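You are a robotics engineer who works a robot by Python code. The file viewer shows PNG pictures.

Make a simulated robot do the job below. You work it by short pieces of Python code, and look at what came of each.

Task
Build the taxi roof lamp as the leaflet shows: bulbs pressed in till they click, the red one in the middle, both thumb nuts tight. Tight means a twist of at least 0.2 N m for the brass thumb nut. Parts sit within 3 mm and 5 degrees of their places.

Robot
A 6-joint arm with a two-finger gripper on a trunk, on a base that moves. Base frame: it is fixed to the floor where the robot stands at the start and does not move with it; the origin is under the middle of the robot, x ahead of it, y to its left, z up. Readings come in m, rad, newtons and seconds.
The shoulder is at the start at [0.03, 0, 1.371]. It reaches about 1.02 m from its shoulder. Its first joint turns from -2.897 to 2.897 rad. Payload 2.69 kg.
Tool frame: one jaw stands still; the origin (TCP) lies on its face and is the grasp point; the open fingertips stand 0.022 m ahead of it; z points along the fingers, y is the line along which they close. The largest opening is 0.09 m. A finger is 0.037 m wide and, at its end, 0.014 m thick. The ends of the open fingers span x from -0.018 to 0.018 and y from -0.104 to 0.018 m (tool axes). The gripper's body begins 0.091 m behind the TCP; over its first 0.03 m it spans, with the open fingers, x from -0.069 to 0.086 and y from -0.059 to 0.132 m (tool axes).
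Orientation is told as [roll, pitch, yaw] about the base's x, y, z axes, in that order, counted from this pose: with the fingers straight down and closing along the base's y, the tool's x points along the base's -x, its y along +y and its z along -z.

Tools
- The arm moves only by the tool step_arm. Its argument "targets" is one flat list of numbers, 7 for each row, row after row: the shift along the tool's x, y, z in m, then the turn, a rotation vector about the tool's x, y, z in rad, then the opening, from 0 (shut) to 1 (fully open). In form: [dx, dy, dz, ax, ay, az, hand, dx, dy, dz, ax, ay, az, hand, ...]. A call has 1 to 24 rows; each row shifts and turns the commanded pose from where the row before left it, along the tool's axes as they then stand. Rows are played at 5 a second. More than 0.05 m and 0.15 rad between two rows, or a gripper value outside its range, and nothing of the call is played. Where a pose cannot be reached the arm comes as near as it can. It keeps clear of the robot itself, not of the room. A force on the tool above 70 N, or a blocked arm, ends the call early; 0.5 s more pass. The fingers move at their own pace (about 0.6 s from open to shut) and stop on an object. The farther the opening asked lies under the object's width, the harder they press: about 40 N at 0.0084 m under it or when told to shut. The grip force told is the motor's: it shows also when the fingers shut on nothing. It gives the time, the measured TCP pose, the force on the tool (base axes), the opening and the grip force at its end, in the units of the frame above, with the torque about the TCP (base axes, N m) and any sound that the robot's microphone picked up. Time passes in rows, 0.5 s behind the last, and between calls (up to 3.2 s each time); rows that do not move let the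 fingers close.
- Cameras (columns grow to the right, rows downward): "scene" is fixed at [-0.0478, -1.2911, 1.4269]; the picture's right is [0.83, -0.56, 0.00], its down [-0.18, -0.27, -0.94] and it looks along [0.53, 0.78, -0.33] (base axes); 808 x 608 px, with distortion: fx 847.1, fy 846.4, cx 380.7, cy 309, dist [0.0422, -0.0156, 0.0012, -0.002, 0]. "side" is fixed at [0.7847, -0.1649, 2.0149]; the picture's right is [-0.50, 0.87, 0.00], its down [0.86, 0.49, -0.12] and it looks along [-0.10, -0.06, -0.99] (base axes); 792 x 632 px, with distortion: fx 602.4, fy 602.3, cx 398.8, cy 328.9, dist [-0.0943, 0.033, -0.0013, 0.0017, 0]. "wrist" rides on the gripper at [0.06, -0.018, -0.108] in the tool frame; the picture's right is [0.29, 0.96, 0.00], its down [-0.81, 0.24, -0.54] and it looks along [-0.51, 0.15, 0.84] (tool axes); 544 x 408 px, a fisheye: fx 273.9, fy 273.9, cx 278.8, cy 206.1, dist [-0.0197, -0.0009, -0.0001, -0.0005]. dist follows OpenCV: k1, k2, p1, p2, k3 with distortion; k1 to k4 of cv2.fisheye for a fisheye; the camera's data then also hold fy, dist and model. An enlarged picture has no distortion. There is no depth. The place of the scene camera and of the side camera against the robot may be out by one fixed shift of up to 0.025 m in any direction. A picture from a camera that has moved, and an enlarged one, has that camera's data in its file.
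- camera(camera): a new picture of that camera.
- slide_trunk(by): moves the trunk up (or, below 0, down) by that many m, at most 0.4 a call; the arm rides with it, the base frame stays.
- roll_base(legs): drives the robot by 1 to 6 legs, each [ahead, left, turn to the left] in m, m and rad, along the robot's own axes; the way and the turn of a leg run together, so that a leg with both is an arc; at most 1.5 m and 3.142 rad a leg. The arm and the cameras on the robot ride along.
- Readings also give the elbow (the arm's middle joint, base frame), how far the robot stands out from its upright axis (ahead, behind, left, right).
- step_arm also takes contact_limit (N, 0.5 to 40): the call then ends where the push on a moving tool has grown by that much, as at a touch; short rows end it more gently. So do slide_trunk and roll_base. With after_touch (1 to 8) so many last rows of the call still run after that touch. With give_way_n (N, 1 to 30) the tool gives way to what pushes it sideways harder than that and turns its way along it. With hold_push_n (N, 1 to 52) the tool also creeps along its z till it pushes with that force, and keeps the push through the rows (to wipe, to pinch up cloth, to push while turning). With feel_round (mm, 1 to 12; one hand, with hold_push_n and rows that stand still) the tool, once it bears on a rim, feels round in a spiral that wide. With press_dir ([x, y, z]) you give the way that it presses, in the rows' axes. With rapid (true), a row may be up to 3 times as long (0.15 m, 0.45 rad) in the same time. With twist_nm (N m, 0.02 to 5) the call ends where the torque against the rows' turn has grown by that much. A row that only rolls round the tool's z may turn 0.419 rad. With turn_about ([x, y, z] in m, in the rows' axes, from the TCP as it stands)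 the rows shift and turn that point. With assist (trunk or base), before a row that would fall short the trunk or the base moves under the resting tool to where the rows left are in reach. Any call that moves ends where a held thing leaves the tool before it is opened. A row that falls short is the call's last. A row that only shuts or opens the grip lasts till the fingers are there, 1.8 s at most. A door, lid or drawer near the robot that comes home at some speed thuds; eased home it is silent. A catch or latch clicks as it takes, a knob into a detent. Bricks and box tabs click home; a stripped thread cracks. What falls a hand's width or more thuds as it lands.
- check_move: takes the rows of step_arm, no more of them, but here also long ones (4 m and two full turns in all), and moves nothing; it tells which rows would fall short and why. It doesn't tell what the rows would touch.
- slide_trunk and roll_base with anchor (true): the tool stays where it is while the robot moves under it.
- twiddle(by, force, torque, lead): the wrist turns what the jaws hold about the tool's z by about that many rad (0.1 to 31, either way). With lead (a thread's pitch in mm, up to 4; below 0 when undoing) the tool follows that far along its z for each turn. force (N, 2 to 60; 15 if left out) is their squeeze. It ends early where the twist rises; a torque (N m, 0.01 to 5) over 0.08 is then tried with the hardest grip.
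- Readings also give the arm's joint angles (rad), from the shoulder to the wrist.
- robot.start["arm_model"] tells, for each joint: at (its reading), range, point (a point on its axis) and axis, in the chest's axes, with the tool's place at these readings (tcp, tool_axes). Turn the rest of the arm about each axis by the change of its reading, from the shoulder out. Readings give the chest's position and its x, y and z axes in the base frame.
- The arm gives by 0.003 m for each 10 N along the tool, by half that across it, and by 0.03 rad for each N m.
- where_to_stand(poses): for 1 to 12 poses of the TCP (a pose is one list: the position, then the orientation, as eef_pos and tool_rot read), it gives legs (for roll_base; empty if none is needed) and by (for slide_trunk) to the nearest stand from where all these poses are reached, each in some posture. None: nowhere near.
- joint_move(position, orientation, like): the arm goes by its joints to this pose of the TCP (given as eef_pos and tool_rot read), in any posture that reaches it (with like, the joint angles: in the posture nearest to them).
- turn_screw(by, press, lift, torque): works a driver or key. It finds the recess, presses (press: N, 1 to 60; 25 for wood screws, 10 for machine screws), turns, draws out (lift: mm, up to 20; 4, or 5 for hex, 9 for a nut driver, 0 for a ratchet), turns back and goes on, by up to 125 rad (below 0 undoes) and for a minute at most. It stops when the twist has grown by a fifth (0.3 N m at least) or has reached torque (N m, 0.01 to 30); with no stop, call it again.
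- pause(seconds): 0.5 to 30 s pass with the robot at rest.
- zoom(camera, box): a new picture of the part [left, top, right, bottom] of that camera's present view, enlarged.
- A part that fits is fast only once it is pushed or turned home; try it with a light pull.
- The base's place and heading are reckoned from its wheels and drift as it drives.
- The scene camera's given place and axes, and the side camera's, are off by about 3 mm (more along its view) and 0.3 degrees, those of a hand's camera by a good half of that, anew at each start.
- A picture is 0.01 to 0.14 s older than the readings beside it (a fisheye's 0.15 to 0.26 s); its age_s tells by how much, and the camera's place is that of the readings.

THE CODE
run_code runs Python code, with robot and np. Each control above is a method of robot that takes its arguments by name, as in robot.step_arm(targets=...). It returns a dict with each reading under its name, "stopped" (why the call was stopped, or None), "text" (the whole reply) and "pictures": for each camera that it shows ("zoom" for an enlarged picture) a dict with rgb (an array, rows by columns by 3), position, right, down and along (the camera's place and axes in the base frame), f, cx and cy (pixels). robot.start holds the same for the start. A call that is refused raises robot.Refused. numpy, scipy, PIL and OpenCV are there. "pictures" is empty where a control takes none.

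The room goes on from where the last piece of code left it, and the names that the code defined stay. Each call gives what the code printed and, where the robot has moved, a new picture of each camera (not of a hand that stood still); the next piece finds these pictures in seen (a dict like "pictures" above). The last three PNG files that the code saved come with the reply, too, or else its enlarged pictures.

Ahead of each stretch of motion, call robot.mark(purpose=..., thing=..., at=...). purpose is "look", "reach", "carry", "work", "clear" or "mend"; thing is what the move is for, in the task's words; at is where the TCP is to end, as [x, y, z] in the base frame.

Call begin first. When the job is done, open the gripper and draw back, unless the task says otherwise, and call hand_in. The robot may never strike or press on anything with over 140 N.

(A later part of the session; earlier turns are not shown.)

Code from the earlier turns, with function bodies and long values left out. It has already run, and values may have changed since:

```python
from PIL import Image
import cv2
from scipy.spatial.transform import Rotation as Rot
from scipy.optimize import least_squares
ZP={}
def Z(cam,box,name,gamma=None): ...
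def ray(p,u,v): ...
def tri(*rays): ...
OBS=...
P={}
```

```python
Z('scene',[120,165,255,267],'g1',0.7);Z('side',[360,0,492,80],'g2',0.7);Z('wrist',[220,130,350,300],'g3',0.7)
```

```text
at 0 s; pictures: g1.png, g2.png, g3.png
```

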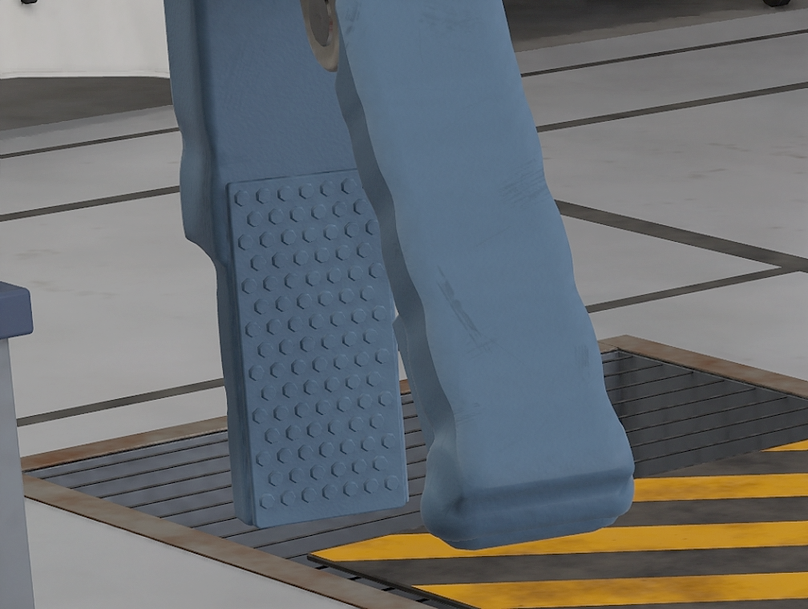

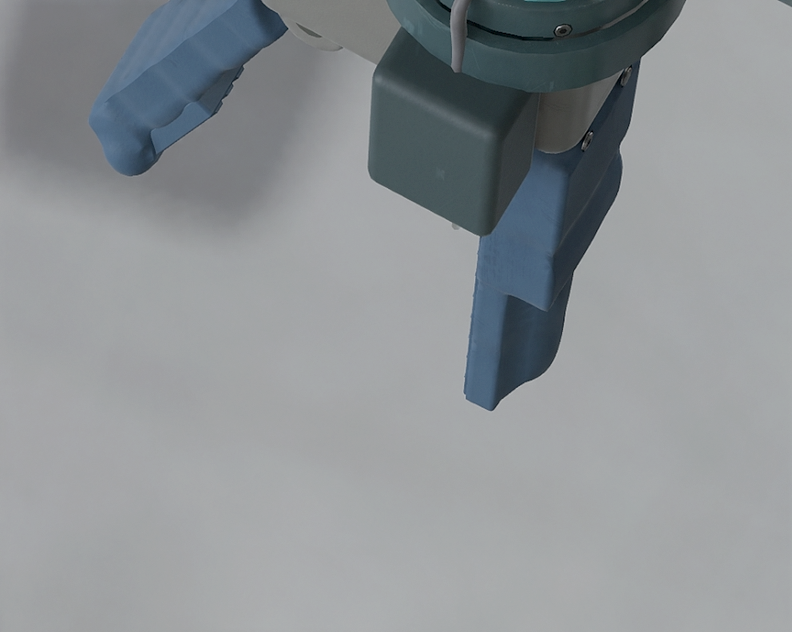

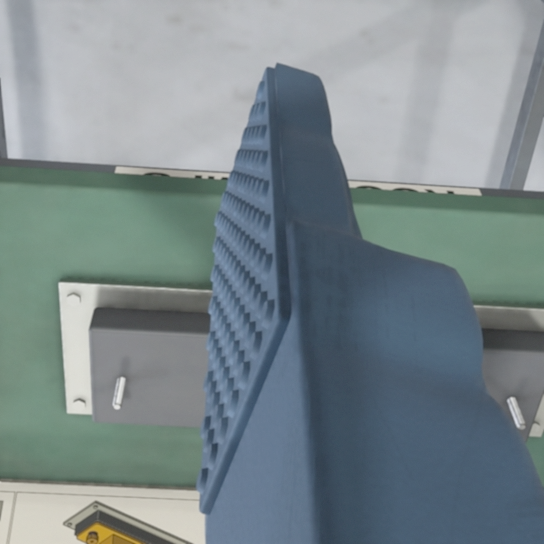

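```python
R0=np.diag([-1.,1,-1])
def Rof(rpy): return Rot.from_euler('xyz',rpy).as_matrix()@R0
def rpy_of(R): return Rot.from_matrix(R@R0.T).as_euler('xyz')
add={'bb1':[('w1',297.5,137)],'red':[('w1',275,223)],'wh1':[('w1',298,308)],'wh2':[('w1',318,385)],
'trayBolt':[('w2',259,188)],'nutA':[('w2',207,234)],'nutB':[('w2',290.5,258.5)],'wasA':[('w2',166,305)],'wasB':[('w2',257,310)],'gasL':[('w2',176,483)],'gb1':[('w2',54,462)],'plFL':[('w2',42,142)],
'studR':[('w3',255.5,346)],'plFR':[('w3',146,113)],'plBR':[('w3',162,358)],'studL':[('g3',521,427)]}
for k,v in add.items(): OBS[k]=OBS[k][:2]+v
def camR(p): 
    M=np.array([p['right'],p['down'],p['along']]).T
    U,S,Vt=np.linalg.svd(M);return U@Vt
def corr(p,c):
    # c: shift(3), scene t,r ; side t,r ; wrist t,r (camera axes)
    R=camR(p);o=np.array(p['position'],float)
    i={'scene':3,'side':9,'wrist':15}[p['cam']]
    o=o+R@c[i:i+3]+(c[:3] if p['cam']!='wrist' else 0)
    return o,R@Rot.from_rotvec(c[i+3:i+6]).as_matrix()
def proj(p,X,c):
    o,R=corr(p,c);q=(np.asarray(X)-o)@R
    return np.stack([p['cx']+p['f']*q[...,0]/q[...,2],p['cy']+p['f']*q[...,1]/q[...,2]],-1)
keys=list(OBS)
sig=np.r_[[.015]*3,[.002,.002,.004],[.004]*3,[.002,.002,.004],[.004]*3,[.001,.001,.002],[.002]*3]
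T0=np.array(robot.start['eef_pos']);Rt0=Rof(robot.start['tool_rot'])
def f(x):
    c=x[:21];r=[c/sig]
    for i,k in enumerate(keys):
        X=x[21+3*i:24+3*i]
        for n,u,v in OBS[k]: r.append((proj(ZP[n],X,c)-[u,v])/0.8)
    # level constraints
    g=lambda k:x[21+3*keys.index(k)+2]
    r.append(np.array([g('studL')-g('studR'),g('plFL')-g('plFR'),g('plFR')-g('plBR'),g('gasL')-g('gasR'),g('red')-g('wh2')])/0.0003)
    return np.concatenate(r)
s=least_squares(f,np.r_[np.zeros(21),np.concatenate([P[k] for k in keys])],x_scale=0.001)
C=s.x[:21];print(C.reshape(-1,3)*1000,s.cost)
for i,k in enumerate(keys): P[k]=s.x[21+3*i:24+3*i];print(k,P[k])
for n in ['g1','g2','g3']:
    print(n,[proj(ZP[n],T0+Rt0@np.array(q),C) for q in ([.018,0,.022],[-.018,0,.022])])
Z('wrist',[0,90,140,330],'g4',0.6);Z('scene',[140,120,275,222],'g5',0.6)
```

```text
[[ -0.604  -10.7203   7.8774]
 [ -0.1082  -0.6168  -1.9924]
 [  0.4258  -0.1053  -1.3201]
 [ -0.1392   0.2548   2.3201]
 [ -0.0405  -1.7029   0.2373]
 [  0.0448  -0.005    0.1534]
 [  0.0722   0.8471   0.3994]] 9.848323479944746
studL [ 0.5568 -0.1117  0.9076]
studR [ 0.6165 -0.375   0.9077]
sockL [ 0.5757 -0.1947  0.8978]
sockM [ 0.5867 -0.2435  0.8978]
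sockR [ 0.598  -0.2921  0.898 ]
plFL [ 0.4888 -0.0814  0.8553]
plFR [ 0.5683 -0.4317  0.8551]
plBR [ 0.6846 -0.4056  0.8553]
nutA [0.5087 0.0202 0.8717]
nutB [0.5108 0.0732 0.8715]
wasA [0.5634 0.0326 0.8673]
wasB [0.5519 0.0833 0.8673]
trayBolt [0.4814 0.041  0.8583]
gasL [0.6985 0.1255 0.8672]
gasR [ 0.7579 -0.1381  0.8673]
gb1 [0.7149 0.0523 0.8562]
gb2 [ 0.7414 -0.0648  0.8562]
red [ 0.6279 -0.5625  0.9022]
wh1 [ 0.6765 -0.5514  0.9022]
wh2 [ 0.7252 -0.5405  0.9022]
bb1 [ 0.6065 -0.5673  0.8691]
domeL [0.9275 0.1403 0.8536]
refTopBack [ 1.1233 -0.4816  0.873 ]
refTopFront [ 1.0817 -0.4936  0.8729]
g1 [array([227.8454, 535.0273]), array([405.6247, 508.1118])]
g2 [array([538.0468, 289.1003]), array([469.1904, 403.7338])]
g3 [array([283.1758,  44.4791]), array([222.9081, 225.5338])]
at 0 s; pictures: g4.png, g5.png
```

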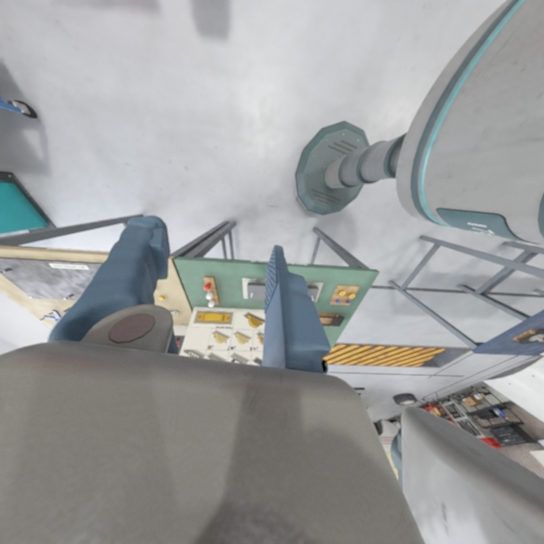

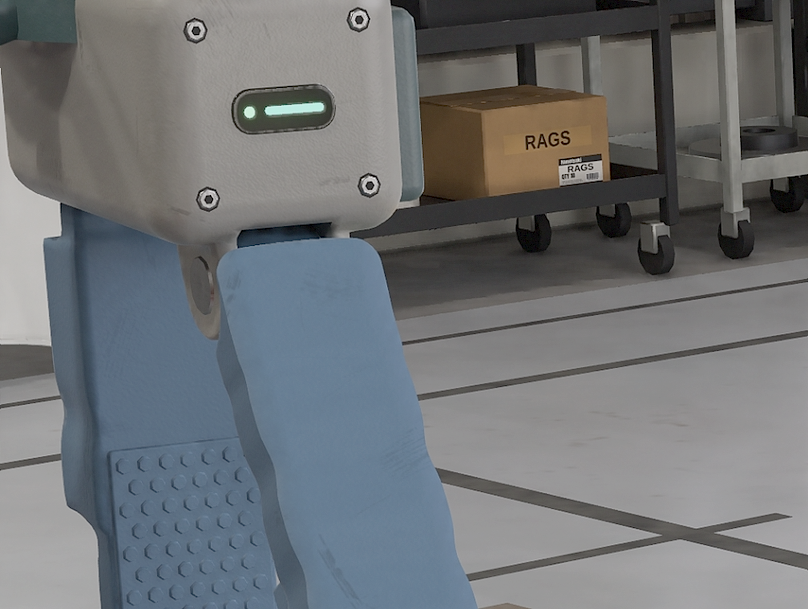

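```python
Z('wrist',[40,105,110,230],'g4',0.6);Z('side',[362,0,412,30],'g5',0.6);Z('side',[470,0,792,300],'g6',0.8)
```

```text
at 0 s; pictures: g4.png, g5.png, g6.png
```

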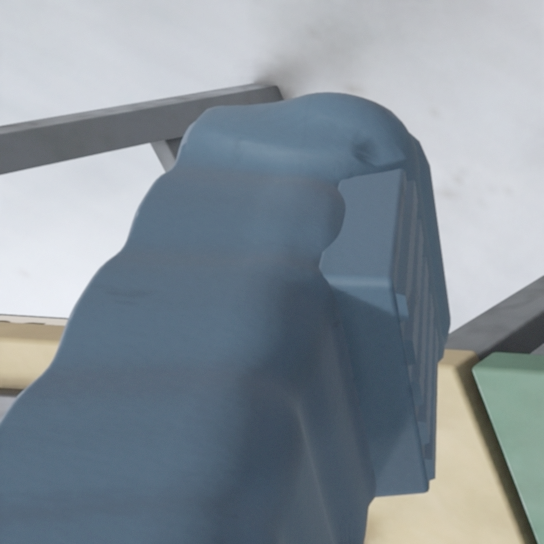

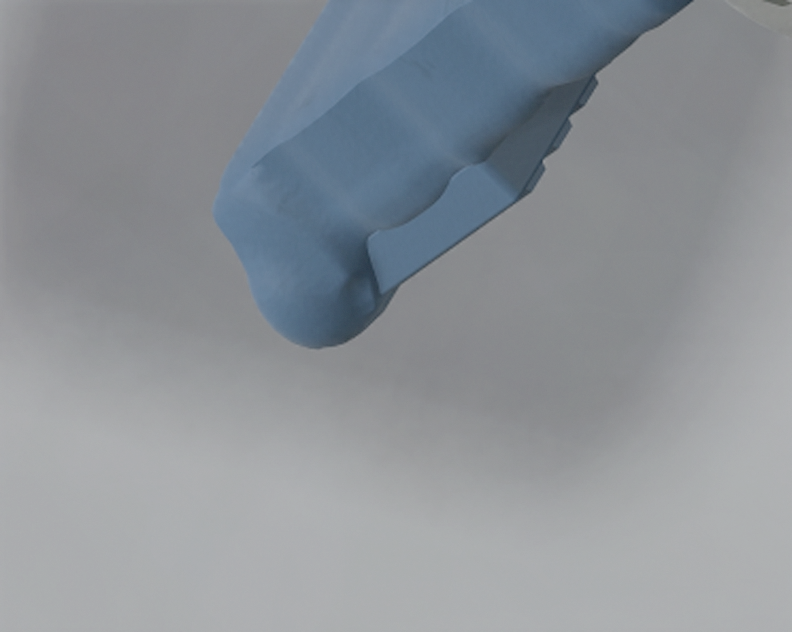

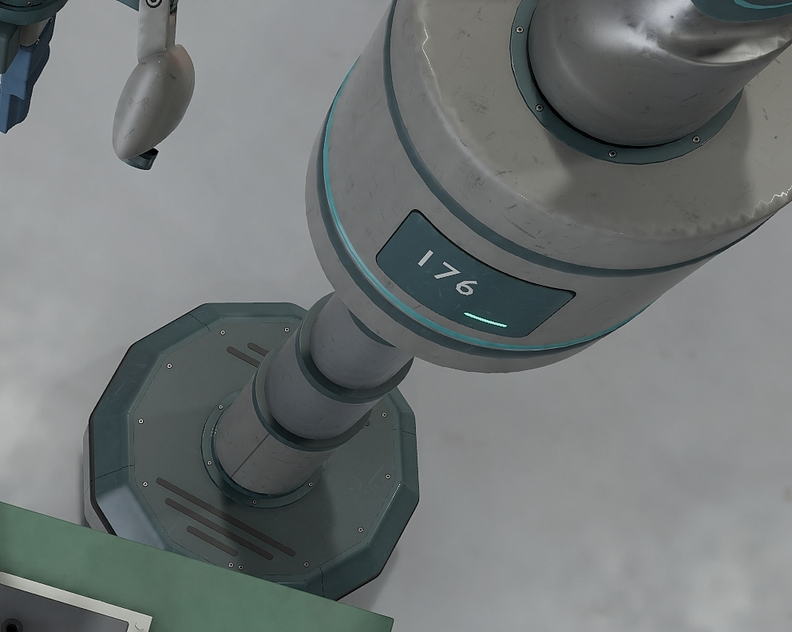

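```python
def cray(p,u,v,c=None):
    c=C if c is None else c
    o,R=corr(p,c)
    if 'dist' in p:
        K=np.array([[p['f'],0,p['cx']],[0,p['fy'],p['cy']],[0,0,1]])
        pt=np.array([[[u,v]]],float)
        q=(cv2.fisheye.undistortPoints(pt,K,np.array(p['dist'])) if p['model']=='fisheye' else cv2.undistortPoints(pt,K,np.array(p['dist'])))[0,0]
    else: q=[(u-p['cx'])/p['f'],(v-p['cy'])/p['f']]
    d=R@np.array([q[0],q[1],1]);return o,d/np.linalg.norm(d)
def onz(n,u,v,z):
    o,d=cray(ZP[n],u,v);return o+d*(z-o[2])/d[2]
def onplane(n,u,v,p0,nn):
    o,d=cray(ZP[n],u,v);return o+d*((np.array(p0)-o)@nn)/(d@nn)
def zat(n,u,v,xy):
    o,d=cray(ZP[n],u,v);t=((np.array(xy[:2])-o[:2])@d[:2])/(d[:2]@d[:2]);return (o+t*d)[2]
def T(*obs): return tri(*[cray(ZP[n],u,v) for n,u,v in obs])
for c in ['scene','side','wrist']:
    ZP[c+'0']=dict(robot.start['pictures'][c],cam=c)
d=P['studL']-P['studR'];yawB=np.arctan2(-d[0],d[1]);print('yaw',yawB,np.degrees(yawB),np.linalg.norm(d))
U=np.array([np.cos(yawB),np.sin(yawB),0]);V=np.array([-np.sin(yawB),np.cos(yawB),0]);W=np.array([0,0,1.])
O=P['sockM']*[1,1,0]
def tb(X): X=np.array(X)-O;return np.array([X@U,X@V,X[2]])
for k in P: print(k,tb(P[k]))
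print('base top',zat('s2',471,329,P['studR']),zat('s1',297,220,P['studL']))
print('table',zat('s2',442,586,P['plFR']), zat('s6',351,331,P['refTopFront']))
zt=0.85
for uv in [(226,174),(634,293),(549,609),(126,475)]: print('table',tb(onz('side0',*uv,zt)))
print('leaflet top L',[tb(x) if i==0 else x for i,x in enumerate(T(('scene0',461,212),('side0',364,454)))])
print('leaflet top R',[tb(x) if i==0 else x for i,x in enumerate(T(('scene0',698,257),('side0',102,364)))])
print('leaflet bot L',[tb(x) if i==0 else x for i,x in enumerate(T(('scene0',402,377),('side0',392,361)))])
print('leaflet bot R',[tb(x) if i==0 else x for i,x in enumerate(T(('scene0',629,461),('side0',190,299)))])
print('gasket win',[tb(onz('t4',*uv,P['gasL'][2])) for uv in [(203,189),(608,312),(578,425),(171,300)]])
print('gasket out',[tb(onz('t4',*uv,P['gasL'][2])) for uv in [(110,126),(720,312),(60,299),(680,488),(58,208),(723,405)]])
print('dome',[tb(onz('t7',*uv,P['domeL'][2])) for uv in [(102,210),(670,424),(204,178),(619,335),(120,118),(700,335),(60,294),(660,519)]])
print('refl holes',[tb(onz('t6',*uv,0.852)) for uv in [(261,269.5),(406,304.5),(551,340),(371.5,304.5),(440.5,304.5)]])
print('refl tabs',[tb(onz('t6',*uv,0.873)) for uv in [(173,192),(180,194),(137,324),(145,326),(625,301),(633,303),(591,434),(599,436)]])
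print('sock dia',np.linalg.norm(onz('t1',449,352,.898)-onz('t1',514.5,352,.898)),np.linalg.norm(onz('t1',466,352,.898)-onz('t1',497,352,.898)))
tl=lambda X:Rt0.T@(np.array(X)-T0)
print('pad corner',tl(T(('g4',403,168),('g5',383,293))[0]),tl(T(('g4',390,283),('g5',520,197))[0]))
print('fixed pad',tl(T(('g1',257,528),('g3',266,68))[0]),tl(T(('g1',229,184),('g3',279,320))[0]),tl(T(('g1',408,504),('g2',464,395))[0]))
print('pivot',tl(T(('wrist0',62,292),('g1',320,18))[0]))
```

```text
yaw 0.22318077566955935 12.78731651432176 0.26992937280150686
studL [-0.      0.1351  0.9076]
studR [-0.     -0.1348  0.9077]
sockL [0.     0.0501 0.8978]
sockM [0.     0.     0.8978]
sockR [ 0.0002 -0.0499  0.898 ]
plFL [-0.0596  0.1798  0.8553]
plFR [-0.0596 -0.1795  0.8551]
plBR [ 0.0596 -0.1798  0.8553]
nutA [-0.0177  0.2744  0.8717]
nutB [-0.0039  0.3256  0.8715]
wasA [0.0384 0.2744 0.8673]
wasB [0.0384 0.3264 0.8673]
trayBolt [-0.0397  0.3007  0.8583]
gasL [0.1907 0.3351 0.8672]
gasR [0.1903 0.0649 0.8673]
gb1 [0.1905 0.2601 0.8562]
gb2 [0.1904 0.14   0.8562]
red [-0.0304 -0.3202  0.9022]
wh1 [ 0.0194 -0.3201  0.9022]
wh2 [ 0.0693 -0.3203  0.9022]
bb1 [-0.0524 -0.3202  0.8691]
domeL [0.4173 0.2989 0.8536]
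refTopBack [ 0.4706 -0.351   0.873 ]
refTopFront [ 0.4274 -0.3535  0.8729]
base top 0.8817765148895101 0.8821663652153754
table 0.850449896070932 0.8497877472080577
table [-0.1263 -0.4518  0.85  ]
table [-0.1294  0.4076  0.85  ]
table [0.5059 0.4088 0.85  ]
table [ 0.5065 -0.4461  0.85  ]
leaflet top L [array([ 0.2999, -0.0052,  1.1134]), array([0.0001, 0.0001])]
leaflet top R [array([ 0.2914, -0.4319,  1.1154]), array([0.0002, 0.0002])]
leaflet bot L [array([ 0.1399, -0.0138,  0.8541]), array([0.0004, 0.0004])]
leaflet bot R [array([ 0.14  , -0.4336,  0.8546]), array([0.0006, 0.0006])]
gasket win [array([0.1648, 0.1054, 0.8672]), array([0.1645, 0.2946, 0.8672]), array([0.2165, 0.295 , 0.8672]), array([0.2165, 0.1056, 0.8672])]
gasket out [array([0.1498, 0.0571, 0.8672]), array([0.1498, 0.3427, 0.8672]), array([0.2306, 0.0578, 0.8672]), array([0.2299, 0.3458, 0.8672]), array([0.192 , 0.0452, 0.8672]), array([0.1892, 0.3546, 0.8672])]
dome [array([0.4025, 0.0291, 0.8536]), array([0.4174, 0.2988, 0.8536]), array([0.3757, 0.0689, 0.8536]), array([0.387 , 0.2665, 0.8536]), array([0.3614, 0.0248, 0.8536]), array([0.3765, 0.3012, 0.8536]), array([0.443 , 0.0219, 0.8536]), array([0.4578, 0.3055, 0.8536])]
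refl holes [array([ 0.4469, -0.3254,  0.852 ]), array([ 0.4436, -0.2755,  0.852 ]), array([ 0.4405, -0.2257,  0.852 ]), array([ 0.447 , -0.2865,  0.852 ]), array([ 0.4403, -0.2645,  0.852 ])]
refl tabs [array([ 0.4275, -0.3549,  0.873 ]), array([ 0.4274, -0.3525,  0.873 ]), array([ 0.4708, -0.352 ,  0.873 ]), array([ 0.4707, -0.3493,  0.873 ]), array([ 0.4175, -0.2022,  0.873 ]), array([ 0.4173, -0.1995,  0.873 ]), array([ 0.4608, -0.1993,  0.873 ]), array([ 0.4606, -0.1966,  0.873 ])]
sock dia 0.02075928988006086 0.009825009833782677
pad corner [ 0.0011 -0.1052  0.017 ] [-0.0007 -0.0873 -0.0126]
fixed pad [ 0.0132 -0.0017  0.0211] [ 0.0129 -0.0012 -0.0456] [-0.0176 -0.002   0.0206]
pivot [ 0.0107 -0.05   -0.0835]
at 0 s; pictures: none, as the robot has not moved
```

```python
ex=Rt0[:,0]
for xx in (0.013,0.0155):
    print('x',xx)
    print(' wrist pad',[tl(onplane('g4',*uv,T0+ex*xx,ex))[1:]*1000 for uv in [(403,168),(392,283),(428,492)]])
    print(' side pad',[tl(onplane('g5',*uv,T0-ex*xx,ex))[1:]*1000 for uv in [(383,293),(520,197),(592,75)]])
print(' wrist tip',[tl(onplane('g4',*uv,T0+ex*0.016,ex))[1:]*1000 for uv in [(412,135),(380,104),(330,93),(280,102),(205,110),(175,165)]])
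print(' side tip',[tl(onplane('g5',*uv,T0-ex*0.016,ex))[1:]*1000 for uv in [(395,295),(360,337),(320,348),(270,328),(248,275),(215,215)]])
print(' pivot',[tl(onplane('wrist0',62,292,T0+ex*xx,ex))*1000 for xx in (0.01,0.015,0.02)])
print(' fixed pad',[tl(onplane('g3',*uv,T0+ex*0.0155,ex))[1:]*1000 for uv in [(266,68),(279,320),(278,64),(320,78),(360,236),(455,268)]])
Z('scene',[0,200,200,450],'g7',0.7)
Z('wrist',[420,0,544,160],'g8',0.9)
# blue table
print(tb(onz('scene0',137,457,0.0)),onz('scene0',137,457,0.0))
print('pit',tb(onz('side0',74,553,0)),tb(onz('side0',284,627,0)))
print('chest', tb(np.array(robot.start['chest position'])))
```

```text
x 0.013
 wrist pad [array([-90.9207,  -8.19  ]), array([-74.4062, -34.4345]), array([-53.967 , -61.0833])]
 side pad [array([-94.0589,  -3.5512]), array([-77.7556, -29.5698]), array([-69.5395, -52.8765])]
x 0.0155
 wrist pad [array([-86.9824, -13.5743]), array([-71.3571, -38.4059]), array([-52.0183, -63.62  ])]
 side pad [array([-92.4859,  -7.7807]), array([-76.2668, -33.6649]), array([-68.0932, -56.8512])]
 wrist tip [array([-91.8518,  -4.6301]), array([-100.3172,    2.4111]), array([-105.4198,    1.3314]), array([-105.6305,   -5.8494]), array([-107.058 ,  -13.7448]), array([-97.8419, -27.9724])]
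 side tip [array([-90.7605,  -9.3158]), array([-95.1465,   0.3539]), array([-100.0398,    5.5888]), array([-105.9849,    6.6595]), array([-108.2522,   -0.0622]), array([-111.7572,   -6.8718])]
 pivot [array([ 10.    , -50.638 , -82.5888]), array([ 15.    , -47.3137, -85.1794]), array([ 20.    , -43.9894, -87.77  ])]
 fixed pad [array([-2.228 , 15.9983]), array([ -1.8963, -48.2363]), array([-0.1495, 19.4079]), array([ 6.9719, 18.6079]), array([  8.3015, -28.9765]), array([ 19.668 , -30.5696])]
[0.4719 1.488  0.    ] [0.7176 1.3121 0.    ]
pit [ 1.0273 -0.8762  0.    ] [ 1.0317 -0.1243  0.    ]
chest [-0.5156  0.366   1.37  ]
at 0 s; pictures: g7.png, g8.png
```

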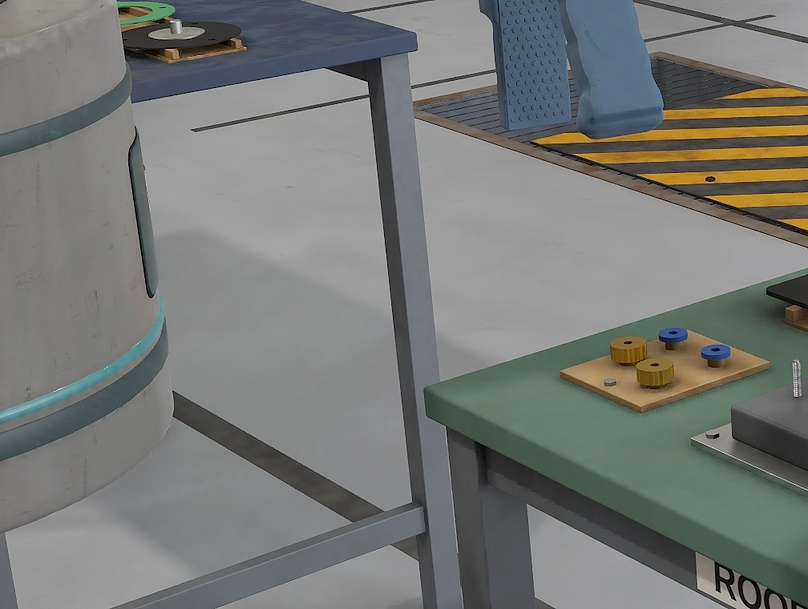

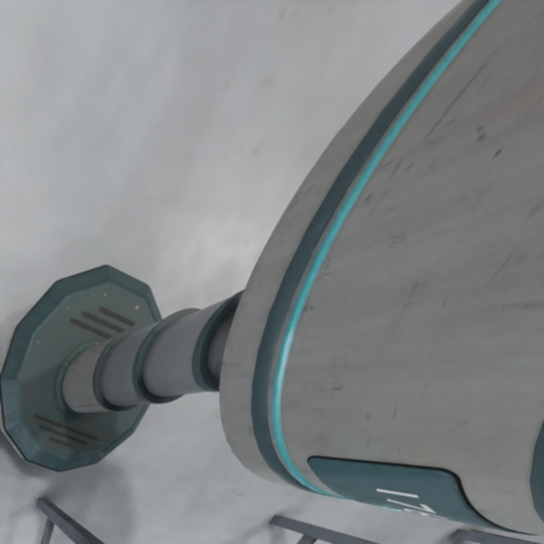

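```python
from scipy.spatial.transform import Slerp
from scipy.interpolate import CubicSpline
S=dict(robot.start)
def upd(r):
    global S
    S=r;return r
def cur(): return np.array(S['eef_pos']),Rof(S['tool_rot'])
def show(r=None):
    r=r or S
    print('t',r['clock'],'pos',r['eef_pos'],'rot',r['tool_rot'],'F',r['ft_force'],'M',r['torque'],'open',r['opening'],'grip',r['grip_force'],'stopped',r['stopped'])
    for l in r['text'].split('\n'):
        if not any(l.startswith(k) for k in ['clock','eef_pos','tool_rot','ft_force','torque','opening','grip_force','elbow','stands out','chest','robot x','trunk travel']): print('   ',l)
def wb(u,v,z): return O+U*u+V*v+W*z
def Rtool(yaw,tilt=0.):
    # tilt>0 lowers the thumb (-y) side
    return Rot.from_euler('z',yaw).as_matrix()@Rot.from_euler('x',tilt).as_matrix()@R0
def rows_from(poses,p=None,R=None):
    if p is None: p,R=cur()
    out=[]
    for q,Q,h in poses:
        out+=list(R.T@(q-p))+list(Rot.from_matrix(R.T@Q).as_rotvec())+[float(np.clip(h,0,1))]
        p,R=q,Q
    return [float(x) for x in out]
def plan(wps,h0,step=0.04,rstep=0.13,blend=0.03,nmin=2,p=None,R=None):
    """wps: (pos,R,hand); rounded polyline, eased at both ends"""
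    if p is None: p,R=cur()
    Ps=[p]+[np.array(w[0],float) for w in wps];Rs=[R]+[w[1] for w in wps];Hs=[h0]+[w[2] for w in wps]
    L=[max(np.linalg.norm(Ps[i+1]-Ps[i])/step,Rot.from_matrix(Rs[i].T@Rs[i+1]).magnitude()/rstep,1e-3) for i in range(len(wps))]
    s=np.r_[0,np.cumsum(L)];sl=Slerp(s,Rot.from_matrix(Rs));Ps=np.array(Ps)
    lin=lambda t:np.array([np.interp(t,s,Ps[:,k]) for k in range(3)])
    def pos(t):
        for i in range(1,len(s)-1):
            b=min(blend/step,L[i-1]/2,L[i]/2)
            if b>0 and abs(t-s[i])<b:
                a=(t-s[i]+b)/(2*b);return (1-a)**2*lin(s[i]-b)+2*a*(1-a)*Ps[i]+a*a*lin(s[i]+b)
        return lin(t)
    n=max(nmin,1)
    while True:
        w=np.array([min(1,(i+1)/2.5,(n-i)/3.) for i in range(n)])
        if w.sum()>=s[-1]: break
        n+=1
    ts=np.minimum(np.cumsum(w)/w.sum()*s[-1],s[-1])
    return [(pos(t),sl(t).as_matrix(),np.interp(t,s,Hs)) for t in ts]
HAND=1.0
def play(poses,**kw):
    global HAND
    rows=rows_from(poses)
    for i in range(0,len(rows),24*7):
        r=upd(robot.step_arm(targets=rows[i:i+24*7],**kw))
        if r['stopped']: break
    HAND=poses[-1][2]
    show(r);return r
def go(wps,kw={},**k): return play(plan(wps,HAND,**k),**kw)
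def chk(wps):
    print(robot.check_move(targets=rows_from(wps))['text'])
Rg=Rtool(yawB+np.pi/2,np.radians(11));print(Rg)
pre=wb(0.146,0.2,0.94)
chk([(pre,Rg,1),(wb(0.146,0.2,0.88),Rg,1),(wb(0.146,0.2,0.96),Rg,1),(wb(-0.04,0,0.96),Rg,1),(wb(-0.04,0,0.9),Rg,1)])
p,R=cur();mid=p+(pre-p)*0.61;az=np.arctan2(mid[1]+1.302,mid[0]+0.048);print(mid,az)
robot.mark(purpose='reach',thing='gasket',at=list(wb(0.146,0.2,0.88)))
go([(mid,Rtool(az,np.radians(6)),1)])
```

```text
[[ 0.2213 -0.9573 -0.1861]
 [-0.9752 -0.2173 -0.0422]
 [ 0.      0.1908 -0.9816]]
every row is in reach
[ 0.5291 -0.1593  1.0409] 1.1031676604154599
t 3.3 pos [0.5281, -0.1578, 1.0405] rot [0.102, 0.004, 1.098] F [-0.4, -0.6, -0.4] M [0.03, -0.02, 0.05] open 0.0899 grip 0.1 stopped None
    joint angles: [0.314, 0.885, 0.0, 1.791, 0.024, 0.564, -1.435]
    joints allow a turn about the tool's z of: [4.363, -1.571]
at 3 s; pictures: scene, wrist, side
```

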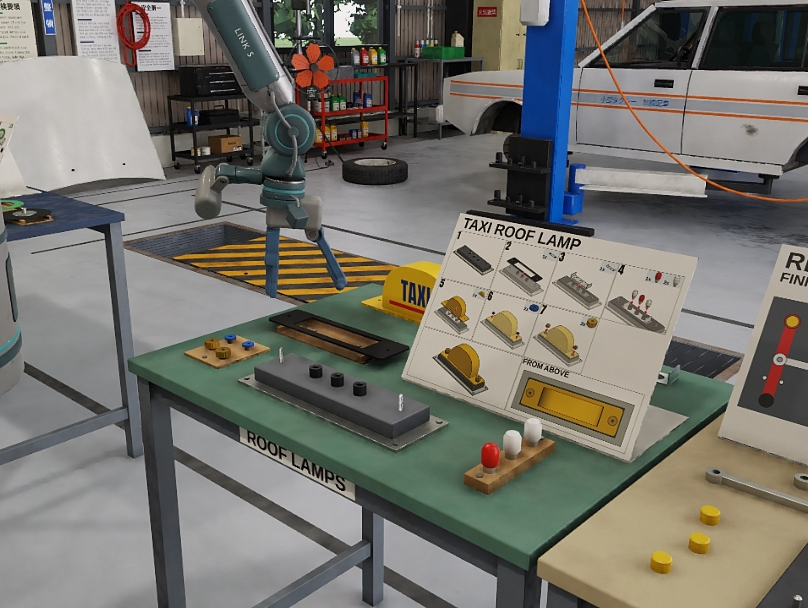

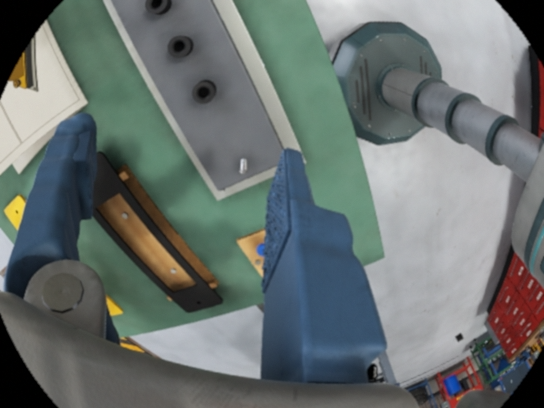

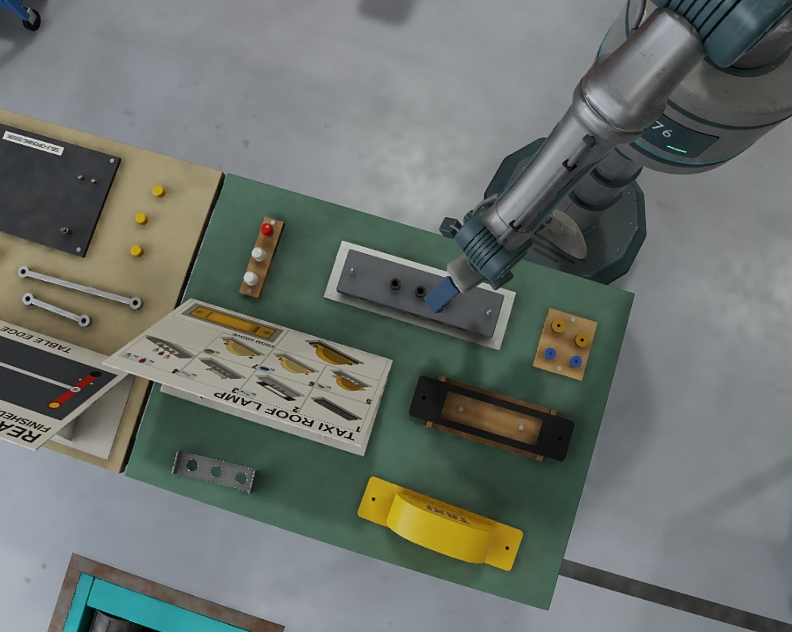

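```python
def Z(cam,box,name,gamma=None,save=True):
    r=robot.zoom(camera=cam,box=[int(round(b)) for b in box])
    p=r['pictures']['zoom']; p['cam']=cam; p['tcp']=cur()
    ZP[name]=p
    im=p['rgb']
    if gamma: im=(255*(im/255.)**gamma).astype(np.uint8)
    if save: Image.fromarray(im).save(name+'.png')
    return p
Z('scene',[240,205,375,307],'h1',0.7);Z('scene',[170,100,400,305],'h2',0.7)
# orthographic view of the jaws in the tool's y-z plane
def ortho(n,p0,e1,e2,r1,r2,sc=5000,name='o',gamma=0.7,grid=0.01,marks=[]):
    p=ZP[n];a=np.arange(r1[0],r1[1],1/sc);b=np.arange(r2[0],r2[1],1/sc)
    A,B=np.meshgrid(a,b);X=p0+A[...,None]*e1+B[...,None]*e2
    uv=proj(p,X,C).astype(np.float32)
    im=cv2.remap(p['rgb'],uv[...,0],uv[...,1],cv2.INTER_CUBIC)
    im=np.ascontiguousarray((255*(im/255.)**gamma).astype(np.uint8))
    if grid:
        ov=im.copy()
        for g in np.arange(np.ceil(r1[0]/grid)*grid,r1[1],grid):
            x=int(round((g-r1[0])*sc));cv2.line(ov,(x,0),(x,im.shape[0]),(255,255,255),1);cv2.putText(im,'%d'%round(g*1000),(x+2,12),0,0.35,(255,0,0));cv2.putText(ov,'%d'%round(g*1000),(x+2,12),0,0.35,(255,0,0))
        for g in np.arange(np.ceil(r2[0]/grid)*grid,r2[1],grid):
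            y=int(round((g-r2[0])*sc));cv2.line(ov,(0,y),(im.shape[1],y),(255,255,255),1);cv2.putText(im,'%d'%round(g*1000),(2,y-2),0,0.35,(255,0,0));cv2.putText(ov,'%d'%round(g*1000),(2,y-2),0,0.35,(255,0,0))
        im=cv2.addWeighted(im,0.7,ov,0.3,0)
    if name: Image.fromarray(im).save(name+'.png')
    return im
p,R=cur()
ortho('h1',p+R[:,0]*0.0165,-R[:,1],R[:,2],(-0.03,0.125),(-0.105,0.035),sc=6000);
```

```text
at 3 s; pictures: h1.png, h2.png, o.png
```

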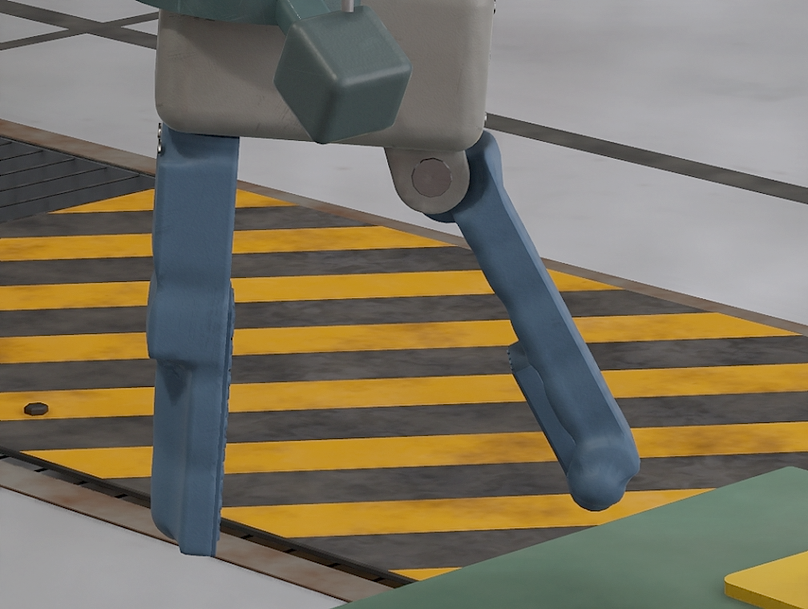

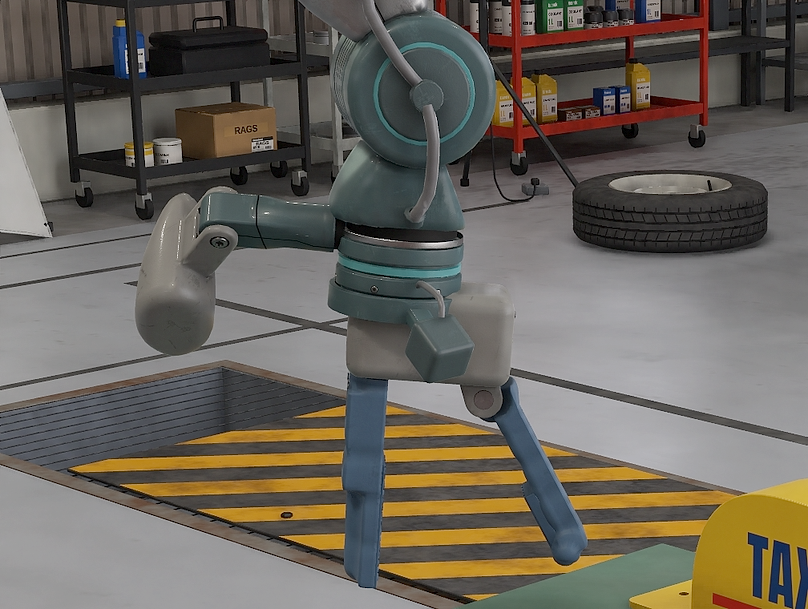

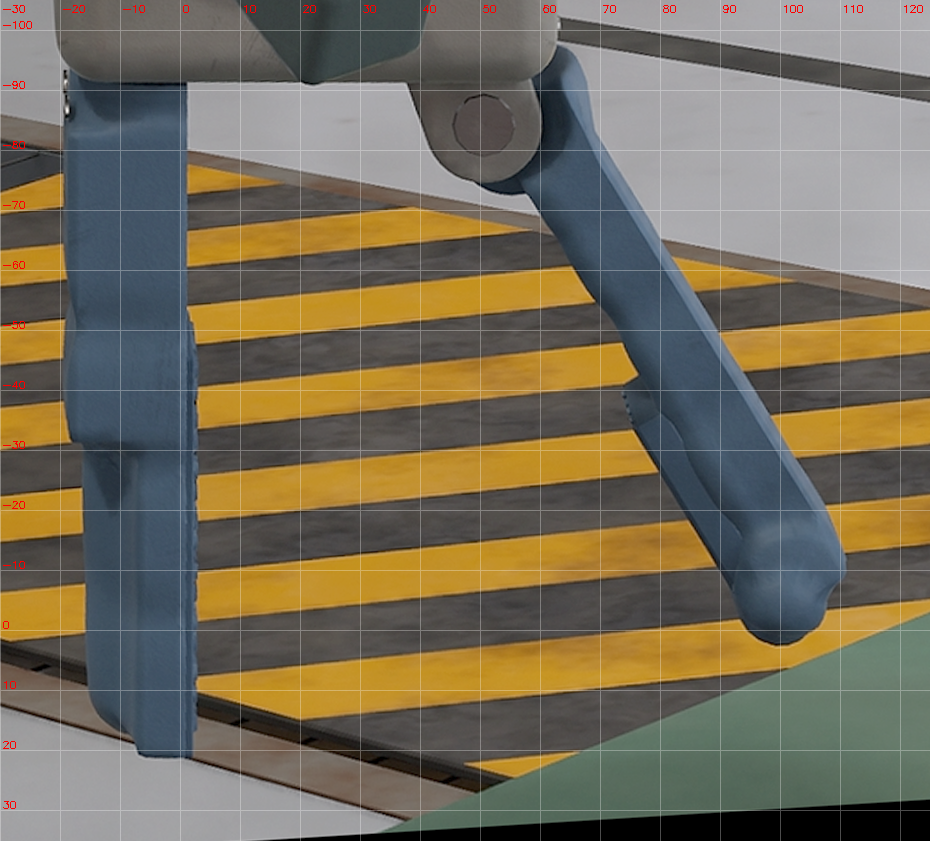

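```python
Z('wrist',[140,10,235,110],'w4',0.7);Z('wrist',[205,120,300,215],'w5',0.7);Z('wrist',[105,200,225,320],'w6',0.6)
```

```text
at 3 s; pictures: w4.png, w5.png, w6.png
```

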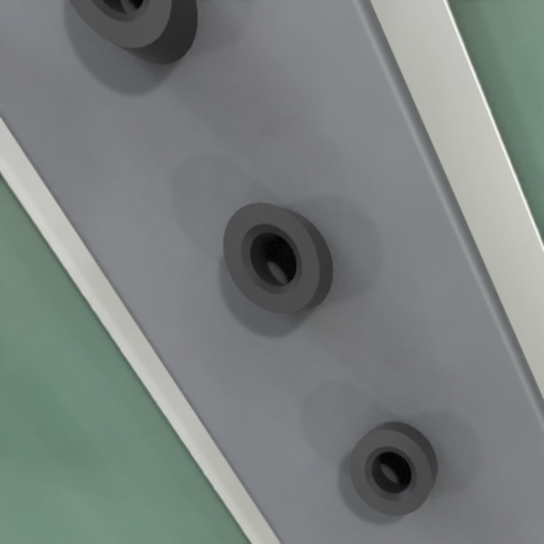

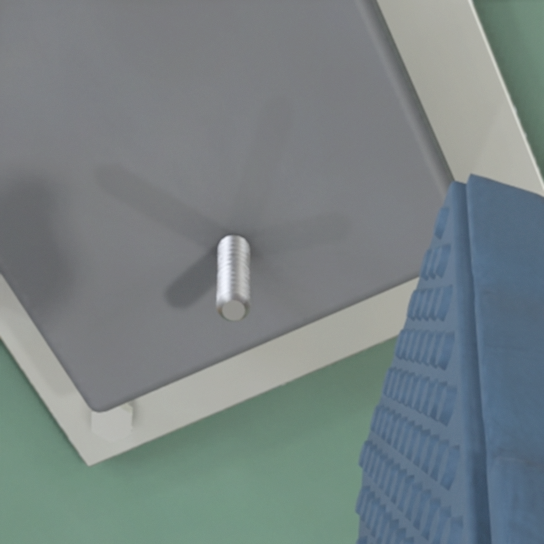

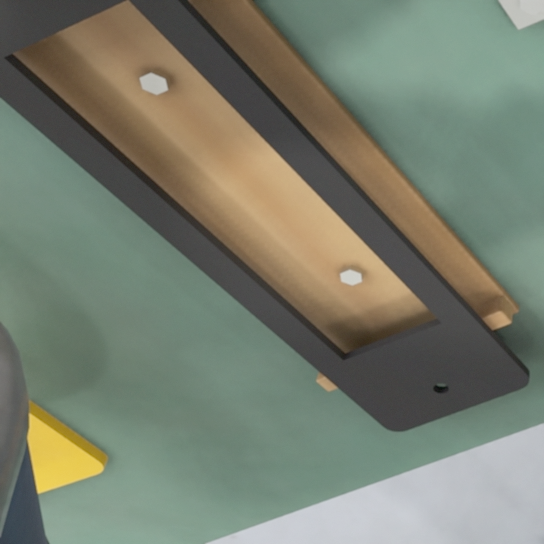

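```python
for n in ZP:
    if 'tcp' not in ZP[n]: ZP[n]['tcp']=(T0,Rt0)
    ZP[n].setdefault('stand',0)
for k,v in {'sockM':[('w4',271,258)],'sockL':[('w4',388.5,473)],'studL':[('w5',233.5,310)],'gb2':[('w6',153.5,83.5)],'gb1':[('w6',350.5,277.5)],'gasL':[('w6',441.5,388)]}.items(): OBS[k]+=v
OBS['plBL']=[('w5',88,466),('t2',627,572)];P['plBL']=wb(.06,.18,.855)
TOBS={'padP':[('g1',257,528),('g3',266,68),('w5',453,181),('h1',215,556)],'padM':[('g1',408,504),('g2',464,395)],'padT':[('g1',229,184),('g3',279,320)]}
TP={'padP':np.array([.0155,0,.021]),'padM':np.array([-.0155,0,.021]),'padT':np.array([.0155,0,-.046])}
STAND=0
def stopkey(p): return tuple(np.round(p['tcp'][0],4))
def bundle(verbose=True):
    global C,DS,DST
    keys=list(OBS);tk=list(TOBS)
    stops=sorted({stopkey(ZP[n]) for k in keys for n,_,_ in OBS[k] if ZP[n]['cam']=='wrist'}|{stopkey(ZP[n]) for k in tk for n,_,_ in TOBS[k]})
    i1=21;i2=i1+3*len(keys);i3=i2+3*len(tk);i4=i3+6*len(stops)
    ssig=np.array([.0007]*3+[.003]*3)
    def f(x):
        c=x[:21];r=[c/sig,(x[i3:i4].reshape(-1,6)/ssig).ravel()]
        D={s:(x[i3+6*j:i3+6*j+3],Rot.from_rotvec(x[i3+6*j+3:i3+6*j+6]).as_matrix()) for j,s in enumerate(stops)}
        cams={n:corr(ZP[n],c) for n in {n for o in list(OBS.values())+list(TOBS.values()) for n,_,_ in o}}
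        def pj(n,X):
            p=ZP[n];o,R=cams[n];q=(X-o)@R;return np.array([p['cx']+p['f']*q[0]/q[2],p['cy']+p['f']*q[1]/q[2]])
        for i,k in enumerate(keys):
            X=x[i1+3*i:i1+3*i+3]
            for n,u,v in OBS[k]:
                p=ZP[n];Y=X
                if p['cam']=='wrist':
                    dt,dR=D[stopkey(p)];Y=p['tcp'][0]+dR.T@(X-p['tcp'][0]-dt)
                r.append((pj(n,Y)-[u,v])/(1.0 if p['cam']=='wrist' else 0.7))
        for i,k in enumerate(tk):
            q=x[i2+3*i:i2+3*i+3]
            for n,u,v in TOBS[k]:
                p=ZP[n];t,R=p['tcp']
                if p['cam']!='wrist':
                    dt,dR=D[stopkey(p)];t=t+dt;R=dR@R
                r.append((pj(n,t+R@q)-[u,v])/2.)
        g=lambda k:x[i1+3*keys.index(k)+2]
        r.append(np.array([g('studL')-g('studR'),g('plFL')-g('plFR'),g('plFR')-g('plBR'),g('plBL')-g('plBR'),g('gasL')-g('gasR'),g('red')-g('wh2')])/0.0002)
        a,b,t=x[i2:i2+3],x[i2+3:i2+6],x[i2+6:i2+9]
        r.append(np.array([(a[0]+b[0])/.0004,(a[1]-b[1])/.0002,(a[2]-b[2])/.0002,(a[0]-t[0])/.0002,(a[1]-t[1])/.0002,a[1]/.001,(a[2]-.0215)/.001]))
        return np.concatenate(r)
    x0=np.r_[C,np.concatenate([P[k] for k in keys]),np.concatenate([TP[k] for k in tk]),np.zeros(6*len(stops))]
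    s=least_squares(f,x0,x_scale=0.001);x=s.x;C=x[:21]
    for i,k in enumerate(keys): P[k]=x[i1+3*i:i1+3*i+3]
    for i,k in enumerate(tk): TP[k]=x[i2+3*i:i2+3*i+3]
    DS={s_:x[i3+6*j:i3+6*j+6] for j,s_ in enumerate(stops)}
    if verbose:
        print('cost',s.cost,len(s.fun)-len(x));print(C.reshape(-1,3)*1000);print(TP)
        for k,v in DS.items(): print(np.array(k),v*1000)
bundle()
d=P['studL']-P['studR'];yawB=np.arctan2(-d[0],d[1]);print('yaw',yawB,np.degrees(yawB),np.linalg.norm(d))
U=np.array([np.cos(yawB),np.sin(yawB),0]);V=np.array([-np.sin(yawB),np.cos(yawB),0]);O=P['sockM']*[1,1,0];print(O)
for k in P: print(k,tb(P[k]))
```

```text
cost 51.069777103588265 89
[[ -3.8317 -10.4847   8.4994]
 [ -0.469   -0.3687  -1.6739]
 [  0.5906   0.8994  -1.5818]
 [ -0.4285   0.3385   1.1865]
 [ -2.8668  -1.1683   0.8154]
 [  0.9164  -0.1761   0.3311]
 [ -0.2862   0.8866  -0.0208]]
{'padP': array([ 0.0156, -0.0007,  0.0214]), 'padM': array([-0.0156, -0.0006,  0.0213]), 'padT': array([ 0.0153, -0.0007, -0.0467])}
[ 0.2854 -0.3832  1.1986] [ 0.1362 -0.0445  0.1568  1.8783  2.3003  0.9514]
[ 0.5281 -0.1578  1.0405] [-0.1278  0.0674 -0.1754 -0.9202  0.6992  0.4033]
yaw 0.2227003220770142 12.759788551217026 0.2705127074818133
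[ 0.5858 -0.2413  0.    ]
studL [0.     0.1354 0.907 ]
studR [ 0.     -0.1351  0.9071]
sockL [0.0002 0.0501 0.8971]
sockM [0.     0.     0.8971]
sockR [ 0.0003 -0.05    0.8973]
plFL [-0.0595  0.1801  0.8544]
plFR [-0.0595 -0.1797  0.8543]
plBR [ 0.0599 -0.18    0.8544]
nutA [-0.0175  0.275   0.8709]
nutB [-0.0038  0.3263  0.8707]
wasA [0.0386 0.2749 0.8665]
wasB [0.0387 0.3271 0.8665]
trayBolt [-0.0396  0.3013  0.8574]
gasL [0.1912 0.3359 0.8665]
gasR [0.1908 0.065  0.8666]
gb1 [0.1911 0.2606 0.8555]
gb2 [0.191  0.1403 0.8555]
red [-0.0302 -0.3206  0.9015]
wh1 [ 0.0197 -0.3206  0.9015]
wh2 [ 0.0696 -0.3208  0.9015]
bb1 [-0.0522 -0.3206  0.8683]
domeL [0.4186 0.2996 0.8528]
refTopBack [ 0.4716 -0.3518  0.8726]
refTopFront [ 0.4283 -0.3543  0.8724]
plBL [0.0598 0.1802 0.8544]
at 3 s; pictures: none, as the robot has not moved
```

```python
Rg=Rtool(yawB+np.pi/2-0.0015,np.radians(10))
gp=wb(0.1515,0.2005,0.8803)
robot.mark(purpose='reach',thing='gasket',at=list(gp))
go([(gp+[0,0,0.085],Rg,1),(gp+[0,0,0.022],Rg,1)])
print(tb(cur()[0]),rpy_of(Rg))
def pix(cam,X):
    p=dict(seen[cam] if cam in seen else ZP[cam+'0'],cam=cam)
    if cam=='wrist':
        t,R=cur();p0=ZP['wrist0'];M=R@Rt0.T
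        p=dict(p0,position=t+M@(np.array(p0['position'])-T0),right=M@p0['right'],down=M@p0['down'],along=M@p0['along'])
    o,R=corr(p,C);q=((np.array(X)-o)@R).reshape(1,1,3)
    K=np.array([[p['f'],0,p['cx']],[0,p['fy'],p['cy']],[0,0,1]])
    fn=cv2.fisheye.projectPoints if cam=='wrist' else cv2.projectPoints
    return fn(q,np.zeros(3),np.zeros(3),K,np.array(p['dist']))[0].ravel()
def ZA(cam,X,name,w=None,gamma=0.7,save=True):
    u,v=pix(cam,X);Wd,H={'scene':(808,608),'side':(792,632),'wrist':(544,408)}[cam]
    w=w or Wd/6;h=w if cam=='wrist' else w*H/Wd
    l=np.clip(u-w/2,0,Wd-w);t=np.clip(v-h/2,0,H-h)
    return Z(cam,[l,t,l+w,t+h],name,gamma,save)
ZA('scene',wb(0.19,0.2,0.88),'a',170,0.6);ZA('wrist',wb(0.19,0.2,0.867),'b',250,0.6);
```

```text
t 6.5 pos [0.6877, -0.0102, 0.9043] rot [0.177, -0.002, 1.798] F [-0.9, -1.0, 0.0] M [-0.02, 0.0, 0.04] open 0.0899 grip 0.0 stopped None
    joint angles: [0.002, 1.436, 0.0, 0.942, -0.049, 0.93, -1.768]
    joints allow a turn about the tool's z of: [4.712, -1.222]
[0.1504 0.2029 0.9043] [ 0.1745 -0.      1.792 ]
at 6 s; pictures: scene, wrist, side, a.png, b.png
```

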